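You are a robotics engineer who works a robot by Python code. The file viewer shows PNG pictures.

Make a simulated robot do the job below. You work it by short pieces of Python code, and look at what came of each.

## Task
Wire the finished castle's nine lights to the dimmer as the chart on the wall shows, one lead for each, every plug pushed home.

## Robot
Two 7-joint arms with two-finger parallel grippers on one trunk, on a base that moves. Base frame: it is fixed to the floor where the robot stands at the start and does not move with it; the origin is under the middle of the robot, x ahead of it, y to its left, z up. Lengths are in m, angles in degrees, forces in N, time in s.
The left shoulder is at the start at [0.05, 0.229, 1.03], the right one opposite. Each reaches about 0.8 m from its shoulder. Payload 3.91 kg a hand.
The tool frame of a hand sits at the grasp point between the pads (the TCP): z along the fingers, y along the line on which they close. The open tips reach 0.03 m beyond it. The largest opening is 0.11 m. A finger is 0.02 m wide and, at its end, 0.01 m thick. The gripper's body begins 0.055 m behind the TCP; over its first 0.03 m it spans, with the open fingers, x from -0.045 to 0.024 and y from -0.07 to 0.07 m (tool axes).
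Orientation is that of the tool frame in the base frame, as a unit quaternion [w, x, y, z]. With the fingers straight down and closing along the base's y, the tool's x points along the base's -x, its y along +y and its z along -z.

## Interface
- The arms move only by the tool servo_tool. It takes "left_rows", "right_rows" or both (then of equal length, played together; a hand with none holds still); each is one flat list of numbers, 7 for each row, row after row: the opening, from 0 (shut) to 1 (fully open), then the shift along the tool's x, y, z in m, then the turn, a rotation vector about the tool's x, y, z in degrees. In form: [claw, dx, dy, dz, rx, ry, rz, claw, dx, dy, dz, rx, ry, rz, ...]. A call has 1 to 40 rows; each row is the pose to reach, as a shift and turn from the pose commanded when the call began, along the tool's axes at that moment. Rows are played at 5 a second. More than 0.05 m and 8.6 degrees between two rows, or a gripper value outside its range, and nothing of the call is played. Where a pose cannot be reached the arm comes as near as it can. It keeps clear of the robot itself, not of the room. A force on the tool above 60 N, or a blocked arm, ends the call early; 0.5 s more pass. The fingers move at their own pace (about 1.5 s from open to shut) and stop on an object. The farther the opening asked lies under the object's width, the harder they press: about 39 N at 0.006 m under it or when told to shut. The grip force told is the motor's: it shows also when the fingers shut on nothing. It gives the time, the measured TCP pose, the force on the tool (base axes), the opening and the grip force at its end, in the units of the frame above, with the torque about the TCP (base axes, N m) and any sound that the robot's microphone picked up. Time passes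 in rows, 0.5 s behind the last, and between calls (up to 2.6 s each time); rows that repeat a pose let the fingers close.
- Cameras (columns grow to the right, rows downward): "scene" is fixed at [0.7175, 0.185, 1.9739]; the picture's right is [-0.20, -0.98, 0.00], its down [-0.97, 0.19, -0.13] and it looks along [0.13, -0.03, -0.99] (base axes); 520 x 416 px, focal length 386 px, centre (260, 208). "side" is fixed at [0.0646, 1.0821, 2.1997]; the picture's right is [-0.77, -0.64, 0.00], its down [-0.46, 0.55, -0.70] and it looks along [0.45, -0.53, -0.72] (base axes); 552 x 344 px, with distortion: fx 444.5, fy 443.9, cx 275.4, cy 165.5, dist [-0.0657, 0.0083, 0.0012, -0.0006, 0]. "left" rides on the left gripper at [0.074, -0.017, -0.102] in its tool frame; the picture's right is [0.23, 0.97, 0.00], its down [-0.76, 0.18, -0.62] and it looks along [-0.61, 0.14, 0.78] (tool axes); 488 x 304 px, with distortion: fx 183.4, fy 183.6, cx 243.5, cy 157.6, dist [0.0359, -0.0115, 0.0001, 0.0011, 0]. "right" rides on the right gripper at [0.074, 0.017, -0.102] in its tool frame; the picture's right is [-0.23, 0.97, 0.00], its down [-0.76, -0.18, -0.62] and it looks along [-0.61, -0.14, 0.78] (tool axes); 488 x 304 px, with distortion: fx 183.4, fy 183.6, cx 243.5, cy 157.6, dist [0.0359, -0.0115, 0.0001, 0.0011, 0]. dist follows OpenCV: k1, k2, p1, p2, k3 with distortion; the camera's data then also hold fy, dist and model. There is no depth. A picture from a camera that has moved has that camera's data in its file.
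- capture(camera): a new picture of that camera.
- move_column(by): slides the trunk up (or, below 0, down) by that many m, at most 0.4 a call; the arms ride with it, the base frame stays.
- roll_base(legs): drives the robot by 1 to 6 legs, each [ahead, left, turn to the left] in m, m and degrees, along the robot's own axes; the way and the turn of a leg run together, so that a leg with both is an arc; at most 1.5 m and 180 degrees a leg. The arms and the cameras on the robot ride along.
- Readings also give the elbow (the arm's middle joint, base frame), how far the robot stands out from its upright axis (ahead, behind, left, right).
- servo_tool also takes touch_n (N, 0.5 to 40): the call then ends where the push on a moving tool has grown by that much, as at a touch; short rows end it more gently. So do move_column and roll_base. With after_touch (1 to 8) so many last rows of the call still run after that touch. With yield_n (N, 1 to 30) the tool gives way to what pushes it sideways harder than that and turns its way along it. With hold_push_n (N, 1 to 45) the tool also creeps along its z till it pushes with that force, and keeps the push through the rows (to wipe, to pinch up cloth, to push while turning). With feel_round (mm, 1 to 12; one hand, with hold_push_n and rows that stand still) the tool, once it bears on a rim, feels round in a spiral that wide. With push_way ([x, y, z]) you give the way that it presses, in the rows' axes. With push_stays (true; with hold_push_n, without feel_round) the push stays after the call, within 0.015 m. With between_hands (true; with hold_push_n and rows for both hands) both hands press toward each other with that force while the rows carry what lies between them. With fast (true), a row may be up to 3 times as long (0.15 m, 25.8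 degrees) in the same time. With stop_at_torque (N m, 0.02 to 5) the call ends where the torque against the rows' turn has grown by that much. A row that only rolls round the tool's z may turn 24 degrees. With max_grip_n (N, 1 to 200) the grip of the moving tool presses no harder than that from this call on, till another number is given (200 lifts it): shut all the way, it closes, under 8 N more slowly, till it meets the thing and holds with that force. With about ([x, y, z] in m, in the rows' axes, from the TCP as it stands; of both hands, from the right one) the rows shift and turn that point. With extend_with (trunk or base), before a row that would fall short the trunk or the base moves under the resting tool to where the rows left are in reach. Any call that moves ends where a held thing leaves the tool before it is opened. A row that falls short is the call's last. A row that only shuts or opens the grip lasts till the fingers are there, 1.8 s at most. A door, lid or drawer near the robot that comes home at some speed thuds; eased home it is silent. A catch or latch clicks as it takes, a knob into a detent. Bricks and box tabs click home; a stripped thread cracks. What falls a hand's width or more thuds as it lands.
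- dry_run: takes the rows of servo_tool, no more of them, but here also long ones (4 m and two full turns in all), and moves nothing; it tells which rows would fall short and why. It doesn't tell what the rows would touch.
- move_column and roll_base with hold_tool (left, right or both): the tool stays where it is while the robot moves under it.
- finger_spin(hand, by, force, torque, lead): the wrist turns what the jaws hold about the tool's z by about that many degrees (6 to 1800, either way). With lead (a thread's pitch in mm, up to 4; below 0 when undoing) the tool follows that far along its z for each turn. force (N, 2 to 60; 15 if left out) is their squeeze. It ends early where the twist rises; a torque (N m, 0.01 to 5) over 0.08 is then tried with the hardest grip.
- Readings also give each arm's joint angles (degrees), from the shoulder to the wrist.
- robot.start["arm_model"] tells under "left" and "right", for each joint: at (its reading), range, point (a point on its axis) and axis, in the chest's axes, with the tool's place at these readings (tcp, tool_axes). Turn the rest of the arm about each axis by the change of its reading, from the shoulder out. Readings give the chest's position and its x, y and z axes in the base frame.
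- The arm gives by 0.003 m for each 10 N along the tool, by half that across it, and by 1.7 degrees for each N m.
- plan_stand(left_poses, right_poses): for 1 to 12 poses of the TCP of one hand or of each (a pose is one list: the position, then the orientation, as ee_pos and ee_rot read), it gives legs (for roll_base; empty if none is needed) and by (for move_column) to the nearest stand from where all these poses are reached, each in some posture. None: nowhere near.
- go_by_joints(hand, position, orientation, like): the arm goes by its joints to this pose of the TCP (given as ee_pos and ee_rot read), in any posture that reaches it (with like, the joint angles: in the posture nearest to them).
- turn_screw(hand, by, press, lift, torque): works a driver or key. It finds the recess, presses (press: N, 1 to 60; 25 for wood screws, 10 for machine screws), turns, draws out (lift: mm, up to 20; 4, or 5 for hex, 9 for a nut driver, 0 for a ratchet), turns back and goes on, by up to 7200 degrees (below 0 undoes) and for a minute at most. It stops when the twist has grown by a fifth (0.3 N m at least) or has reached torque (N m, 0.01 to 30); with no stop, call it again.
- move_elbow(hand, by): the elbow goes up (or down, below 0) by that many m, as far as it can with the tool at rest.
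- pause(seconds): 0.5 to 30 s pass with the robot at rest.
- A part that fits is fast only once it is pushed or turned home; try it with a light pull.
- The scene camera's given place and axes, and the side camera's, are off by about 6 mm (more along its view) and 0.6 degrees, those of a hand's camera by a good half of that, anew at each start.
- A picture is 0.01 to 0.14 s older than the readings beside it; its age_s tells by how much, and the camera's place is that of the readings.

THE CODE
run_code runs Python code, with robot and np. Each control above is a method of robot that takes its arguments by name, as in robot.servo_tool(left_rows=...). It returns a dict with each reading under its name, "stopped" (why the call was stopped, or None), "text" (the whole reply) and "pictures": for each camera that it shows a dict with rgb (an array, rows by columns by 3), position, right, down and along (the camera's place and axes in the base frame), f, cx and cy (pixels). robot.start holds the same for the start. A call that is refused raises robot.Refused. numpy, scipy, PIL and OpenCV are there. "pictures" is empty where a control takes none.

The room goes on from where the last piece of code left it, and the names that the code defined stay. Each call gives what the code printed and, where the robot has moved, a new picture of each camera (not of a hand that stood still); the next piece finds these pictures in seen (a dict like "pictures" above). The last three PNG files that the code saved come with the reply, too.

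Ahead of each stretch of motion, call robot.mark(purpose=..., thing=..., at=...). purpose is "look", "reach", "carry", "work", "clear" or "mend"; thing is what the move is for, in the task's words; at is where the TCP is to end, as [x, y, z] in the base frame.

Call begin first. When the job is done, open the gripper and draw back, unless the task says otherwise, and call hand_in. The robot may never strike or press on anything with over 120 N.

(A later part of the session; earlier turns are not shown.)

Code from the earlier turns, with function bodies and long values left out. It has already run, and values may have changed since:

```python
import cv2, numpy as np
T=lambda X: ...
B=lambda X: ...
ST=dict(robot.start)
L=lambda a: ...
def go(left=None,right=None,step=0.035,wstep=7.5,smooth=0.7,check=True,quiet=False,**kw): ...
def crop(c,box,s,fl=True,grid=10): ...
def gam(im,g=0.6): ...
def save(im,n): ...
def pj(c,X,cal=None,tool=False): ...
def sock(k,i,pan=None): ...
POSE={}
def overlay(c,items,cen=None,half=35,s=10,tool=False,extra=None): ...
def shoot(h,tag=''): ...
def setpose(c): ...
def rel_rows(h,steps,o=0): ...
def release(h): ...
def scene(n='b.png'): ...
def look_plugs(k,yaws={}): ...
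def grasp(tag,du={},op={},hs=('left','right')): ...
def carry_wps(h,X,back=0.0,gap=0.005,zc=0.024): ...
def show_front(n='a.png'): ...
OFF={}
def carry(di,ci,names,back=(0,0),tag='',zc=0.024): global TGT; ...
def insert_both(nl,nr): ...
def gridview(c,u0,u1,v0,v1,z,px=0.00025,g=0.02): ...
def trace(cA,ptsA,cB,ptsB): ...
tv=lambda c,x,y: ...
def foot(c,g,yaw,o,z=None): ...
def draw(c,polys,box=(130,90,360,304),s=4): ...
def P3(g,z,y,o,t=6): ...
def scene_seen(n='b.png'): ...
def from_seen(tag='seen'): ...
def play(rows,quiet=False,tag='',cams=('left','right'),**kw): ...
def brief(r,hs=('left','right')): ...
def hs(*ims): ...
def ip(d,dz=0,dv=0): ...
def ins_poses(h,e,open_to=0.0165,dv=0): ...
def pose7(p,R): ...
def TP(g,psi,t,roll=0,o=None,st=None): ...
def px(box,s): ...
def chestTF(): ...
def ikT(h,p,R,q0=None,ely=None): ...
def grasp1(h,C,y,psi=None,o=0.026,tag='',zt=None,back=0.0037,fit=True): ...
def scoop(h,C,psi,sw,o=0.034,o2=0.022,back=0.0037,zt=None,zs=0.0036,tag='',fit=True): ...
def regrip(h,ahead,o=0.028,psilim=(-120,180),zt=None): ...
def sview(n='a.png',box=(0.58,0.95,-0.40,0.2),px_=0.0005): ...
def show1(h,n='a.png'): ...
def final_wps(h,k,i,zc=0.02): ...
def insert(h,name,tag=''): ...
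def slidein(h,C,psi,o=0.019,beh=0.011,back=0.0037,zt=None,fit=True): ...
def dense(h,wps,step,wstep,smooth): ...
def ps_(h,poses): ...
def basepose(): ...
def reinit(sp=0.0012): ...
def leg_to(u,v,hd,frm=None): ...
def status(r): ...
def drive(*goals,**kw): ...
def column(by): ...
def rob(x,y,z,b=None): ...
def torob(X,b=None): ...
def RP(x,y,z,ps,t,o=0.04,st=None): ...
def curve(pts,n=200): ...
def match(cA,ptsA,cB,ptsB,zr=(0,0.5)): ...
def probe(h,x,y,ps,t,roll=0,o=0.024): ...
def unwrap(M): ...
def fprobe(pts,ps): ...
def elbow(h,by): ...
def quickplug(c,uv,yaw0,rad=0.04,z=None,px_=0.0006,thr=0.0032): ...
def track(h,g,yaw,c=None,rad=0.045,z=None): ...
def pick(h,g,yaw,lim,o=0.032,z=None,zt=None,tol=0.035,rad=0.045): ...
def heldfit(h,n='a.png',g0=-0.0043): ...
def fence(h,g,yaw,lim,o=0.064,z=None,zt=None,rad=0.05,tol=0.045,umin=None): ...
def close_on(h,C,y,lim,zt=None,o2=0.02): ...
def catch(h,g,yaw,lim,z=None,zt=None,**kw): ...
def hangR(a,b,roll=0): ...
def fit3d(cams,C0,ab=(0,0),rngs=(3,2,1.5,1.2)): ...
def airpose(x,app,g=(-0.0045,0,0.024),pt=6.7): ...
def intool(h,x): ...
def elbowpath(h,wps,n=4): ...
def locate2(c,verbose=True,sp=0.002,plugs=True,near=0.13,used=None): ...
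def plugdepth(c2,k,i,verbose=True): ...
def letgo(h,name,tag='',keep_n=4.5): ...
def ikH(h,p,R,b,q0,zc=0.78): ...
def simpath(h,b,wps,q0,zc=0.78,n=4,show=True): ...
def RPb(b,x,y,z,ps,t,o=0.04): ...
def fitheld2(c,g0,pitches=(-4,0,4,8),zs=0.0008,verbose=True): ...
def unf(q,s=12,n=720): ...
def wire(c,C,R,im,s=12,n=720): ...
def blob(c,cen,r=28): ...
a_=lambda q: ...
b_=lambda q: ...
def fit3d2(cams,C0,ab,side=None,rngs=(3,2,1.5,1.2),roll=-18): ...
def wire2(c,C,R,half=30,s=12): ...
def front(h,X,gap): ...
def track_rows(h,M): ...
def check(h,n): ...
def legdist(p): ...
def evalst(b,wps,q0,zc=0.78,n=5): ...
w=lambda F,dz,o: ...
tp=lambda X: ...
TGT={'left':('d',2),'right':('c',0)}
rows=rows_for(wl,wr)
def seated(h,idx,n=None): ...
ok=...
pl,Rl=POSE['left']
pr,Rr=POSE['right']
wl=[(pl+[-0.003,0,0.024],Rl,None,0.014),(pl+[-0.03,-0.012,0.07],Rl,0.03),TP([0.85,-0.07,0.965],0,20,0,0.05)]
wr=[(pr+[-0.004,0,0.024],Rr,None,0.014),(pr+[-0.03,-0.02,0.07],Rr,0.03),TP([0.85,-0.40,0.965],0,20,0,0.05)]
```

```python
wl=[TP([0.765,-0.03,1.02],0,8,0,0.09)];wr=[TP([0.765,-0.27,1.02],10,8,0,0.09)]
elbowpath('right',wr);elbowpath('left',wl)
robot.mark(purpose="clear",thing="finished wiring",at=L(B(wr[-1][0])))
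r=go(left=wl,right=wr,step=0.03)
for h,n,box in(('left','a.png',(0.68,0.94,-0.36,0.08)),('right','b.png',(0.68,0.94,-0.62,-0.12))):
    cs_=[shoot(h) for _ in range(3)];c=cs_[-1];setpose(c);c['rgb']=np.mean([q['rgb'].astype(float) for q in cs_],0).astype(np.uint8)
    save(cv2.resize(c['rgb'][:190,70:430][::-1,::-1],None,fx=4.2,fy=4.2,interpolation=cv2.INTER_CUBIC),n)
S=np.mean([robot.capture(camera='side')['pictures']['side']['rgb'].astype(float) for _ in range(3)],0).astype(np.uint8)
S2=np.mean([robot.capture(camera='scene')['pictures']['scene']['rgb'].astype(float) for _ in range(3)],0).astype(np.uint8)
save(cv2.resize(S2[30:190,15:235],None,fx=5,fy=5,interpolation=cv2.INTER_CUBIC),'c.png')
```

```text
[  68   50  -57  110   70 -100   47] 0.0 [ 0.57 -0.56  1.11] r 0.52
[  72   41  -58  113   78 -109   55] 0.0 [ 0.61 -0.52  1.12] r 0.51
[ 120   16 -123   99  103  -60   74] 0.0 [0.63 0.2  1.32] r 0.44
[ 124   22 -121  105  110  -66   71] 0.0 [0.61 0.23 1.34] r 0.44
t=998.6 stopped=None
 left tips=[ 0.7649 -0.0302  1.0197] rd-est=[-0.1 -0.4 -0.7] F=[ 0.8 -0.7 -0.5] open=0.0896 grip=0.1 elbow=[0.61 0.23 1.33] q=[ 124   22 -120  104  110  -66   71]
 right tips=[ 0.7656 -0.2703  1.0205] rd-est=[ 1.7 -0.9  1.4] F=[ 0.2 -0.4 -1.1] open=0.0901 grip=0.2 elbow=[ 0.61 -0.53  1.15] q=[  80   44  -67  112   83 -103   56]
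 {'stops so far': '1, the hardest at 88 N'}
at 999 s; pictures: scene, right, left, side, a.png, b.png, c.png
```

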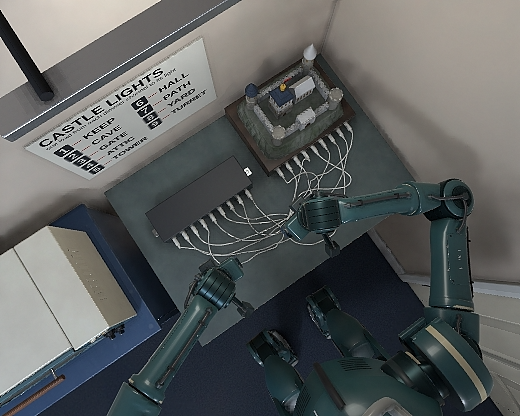

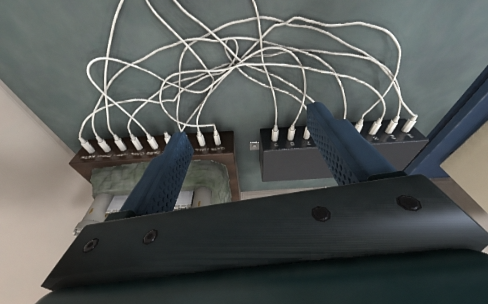

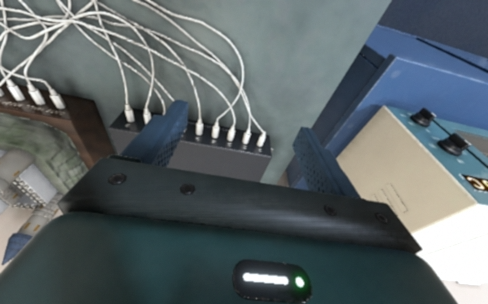

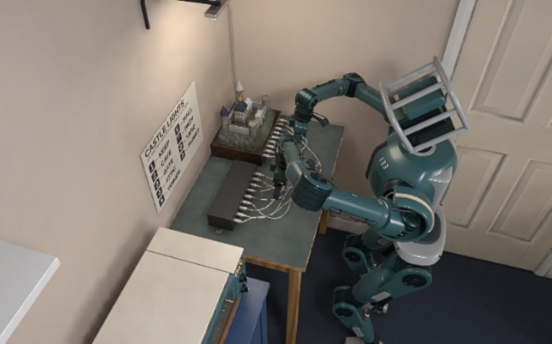

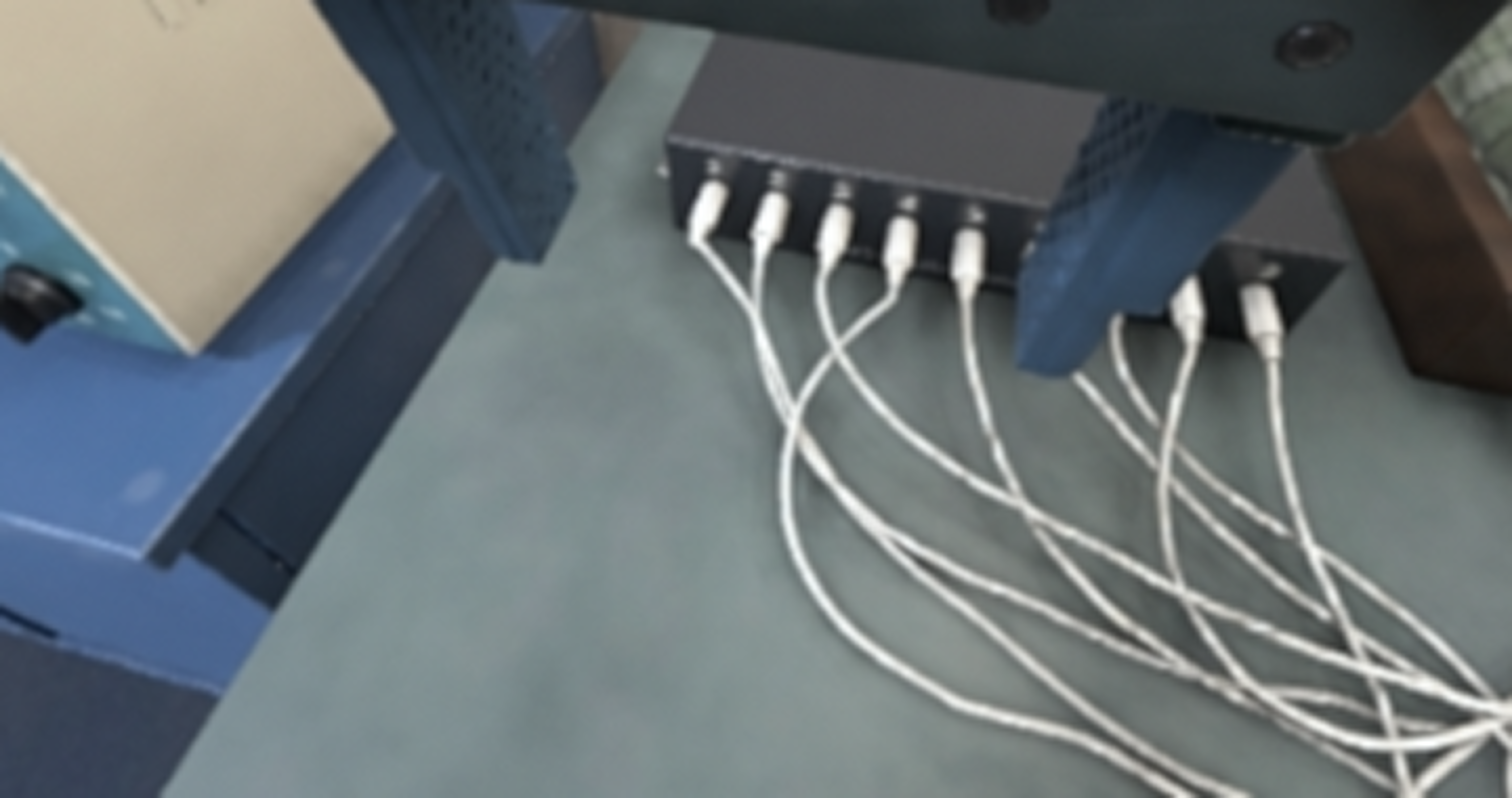

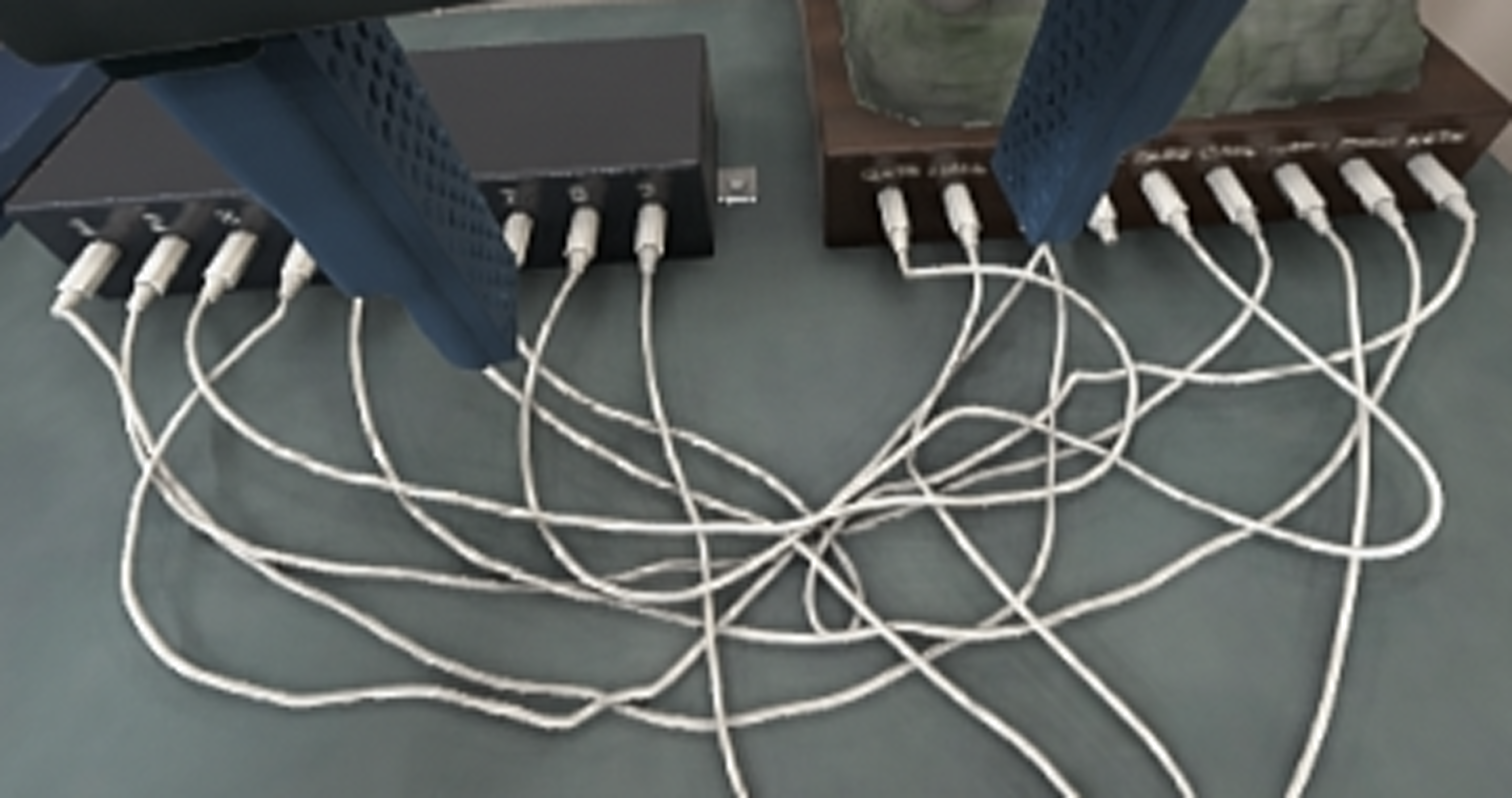

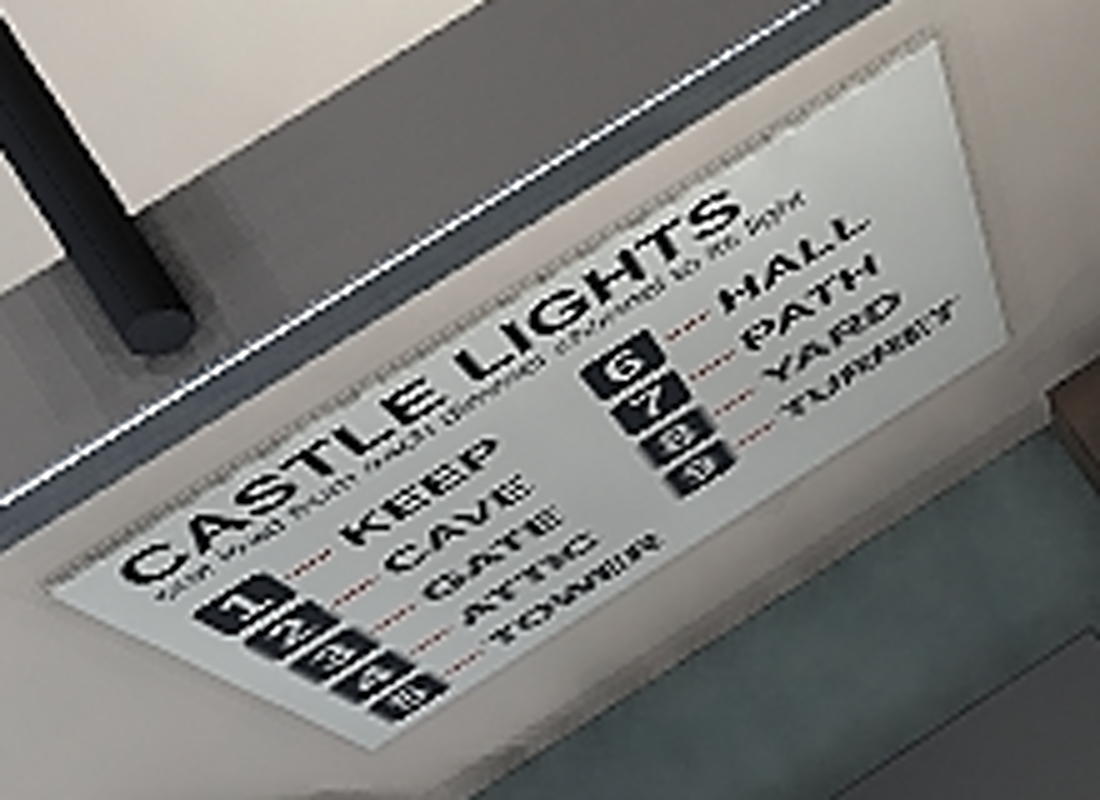

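Request:
hand_in()

```text
Handed in.
```

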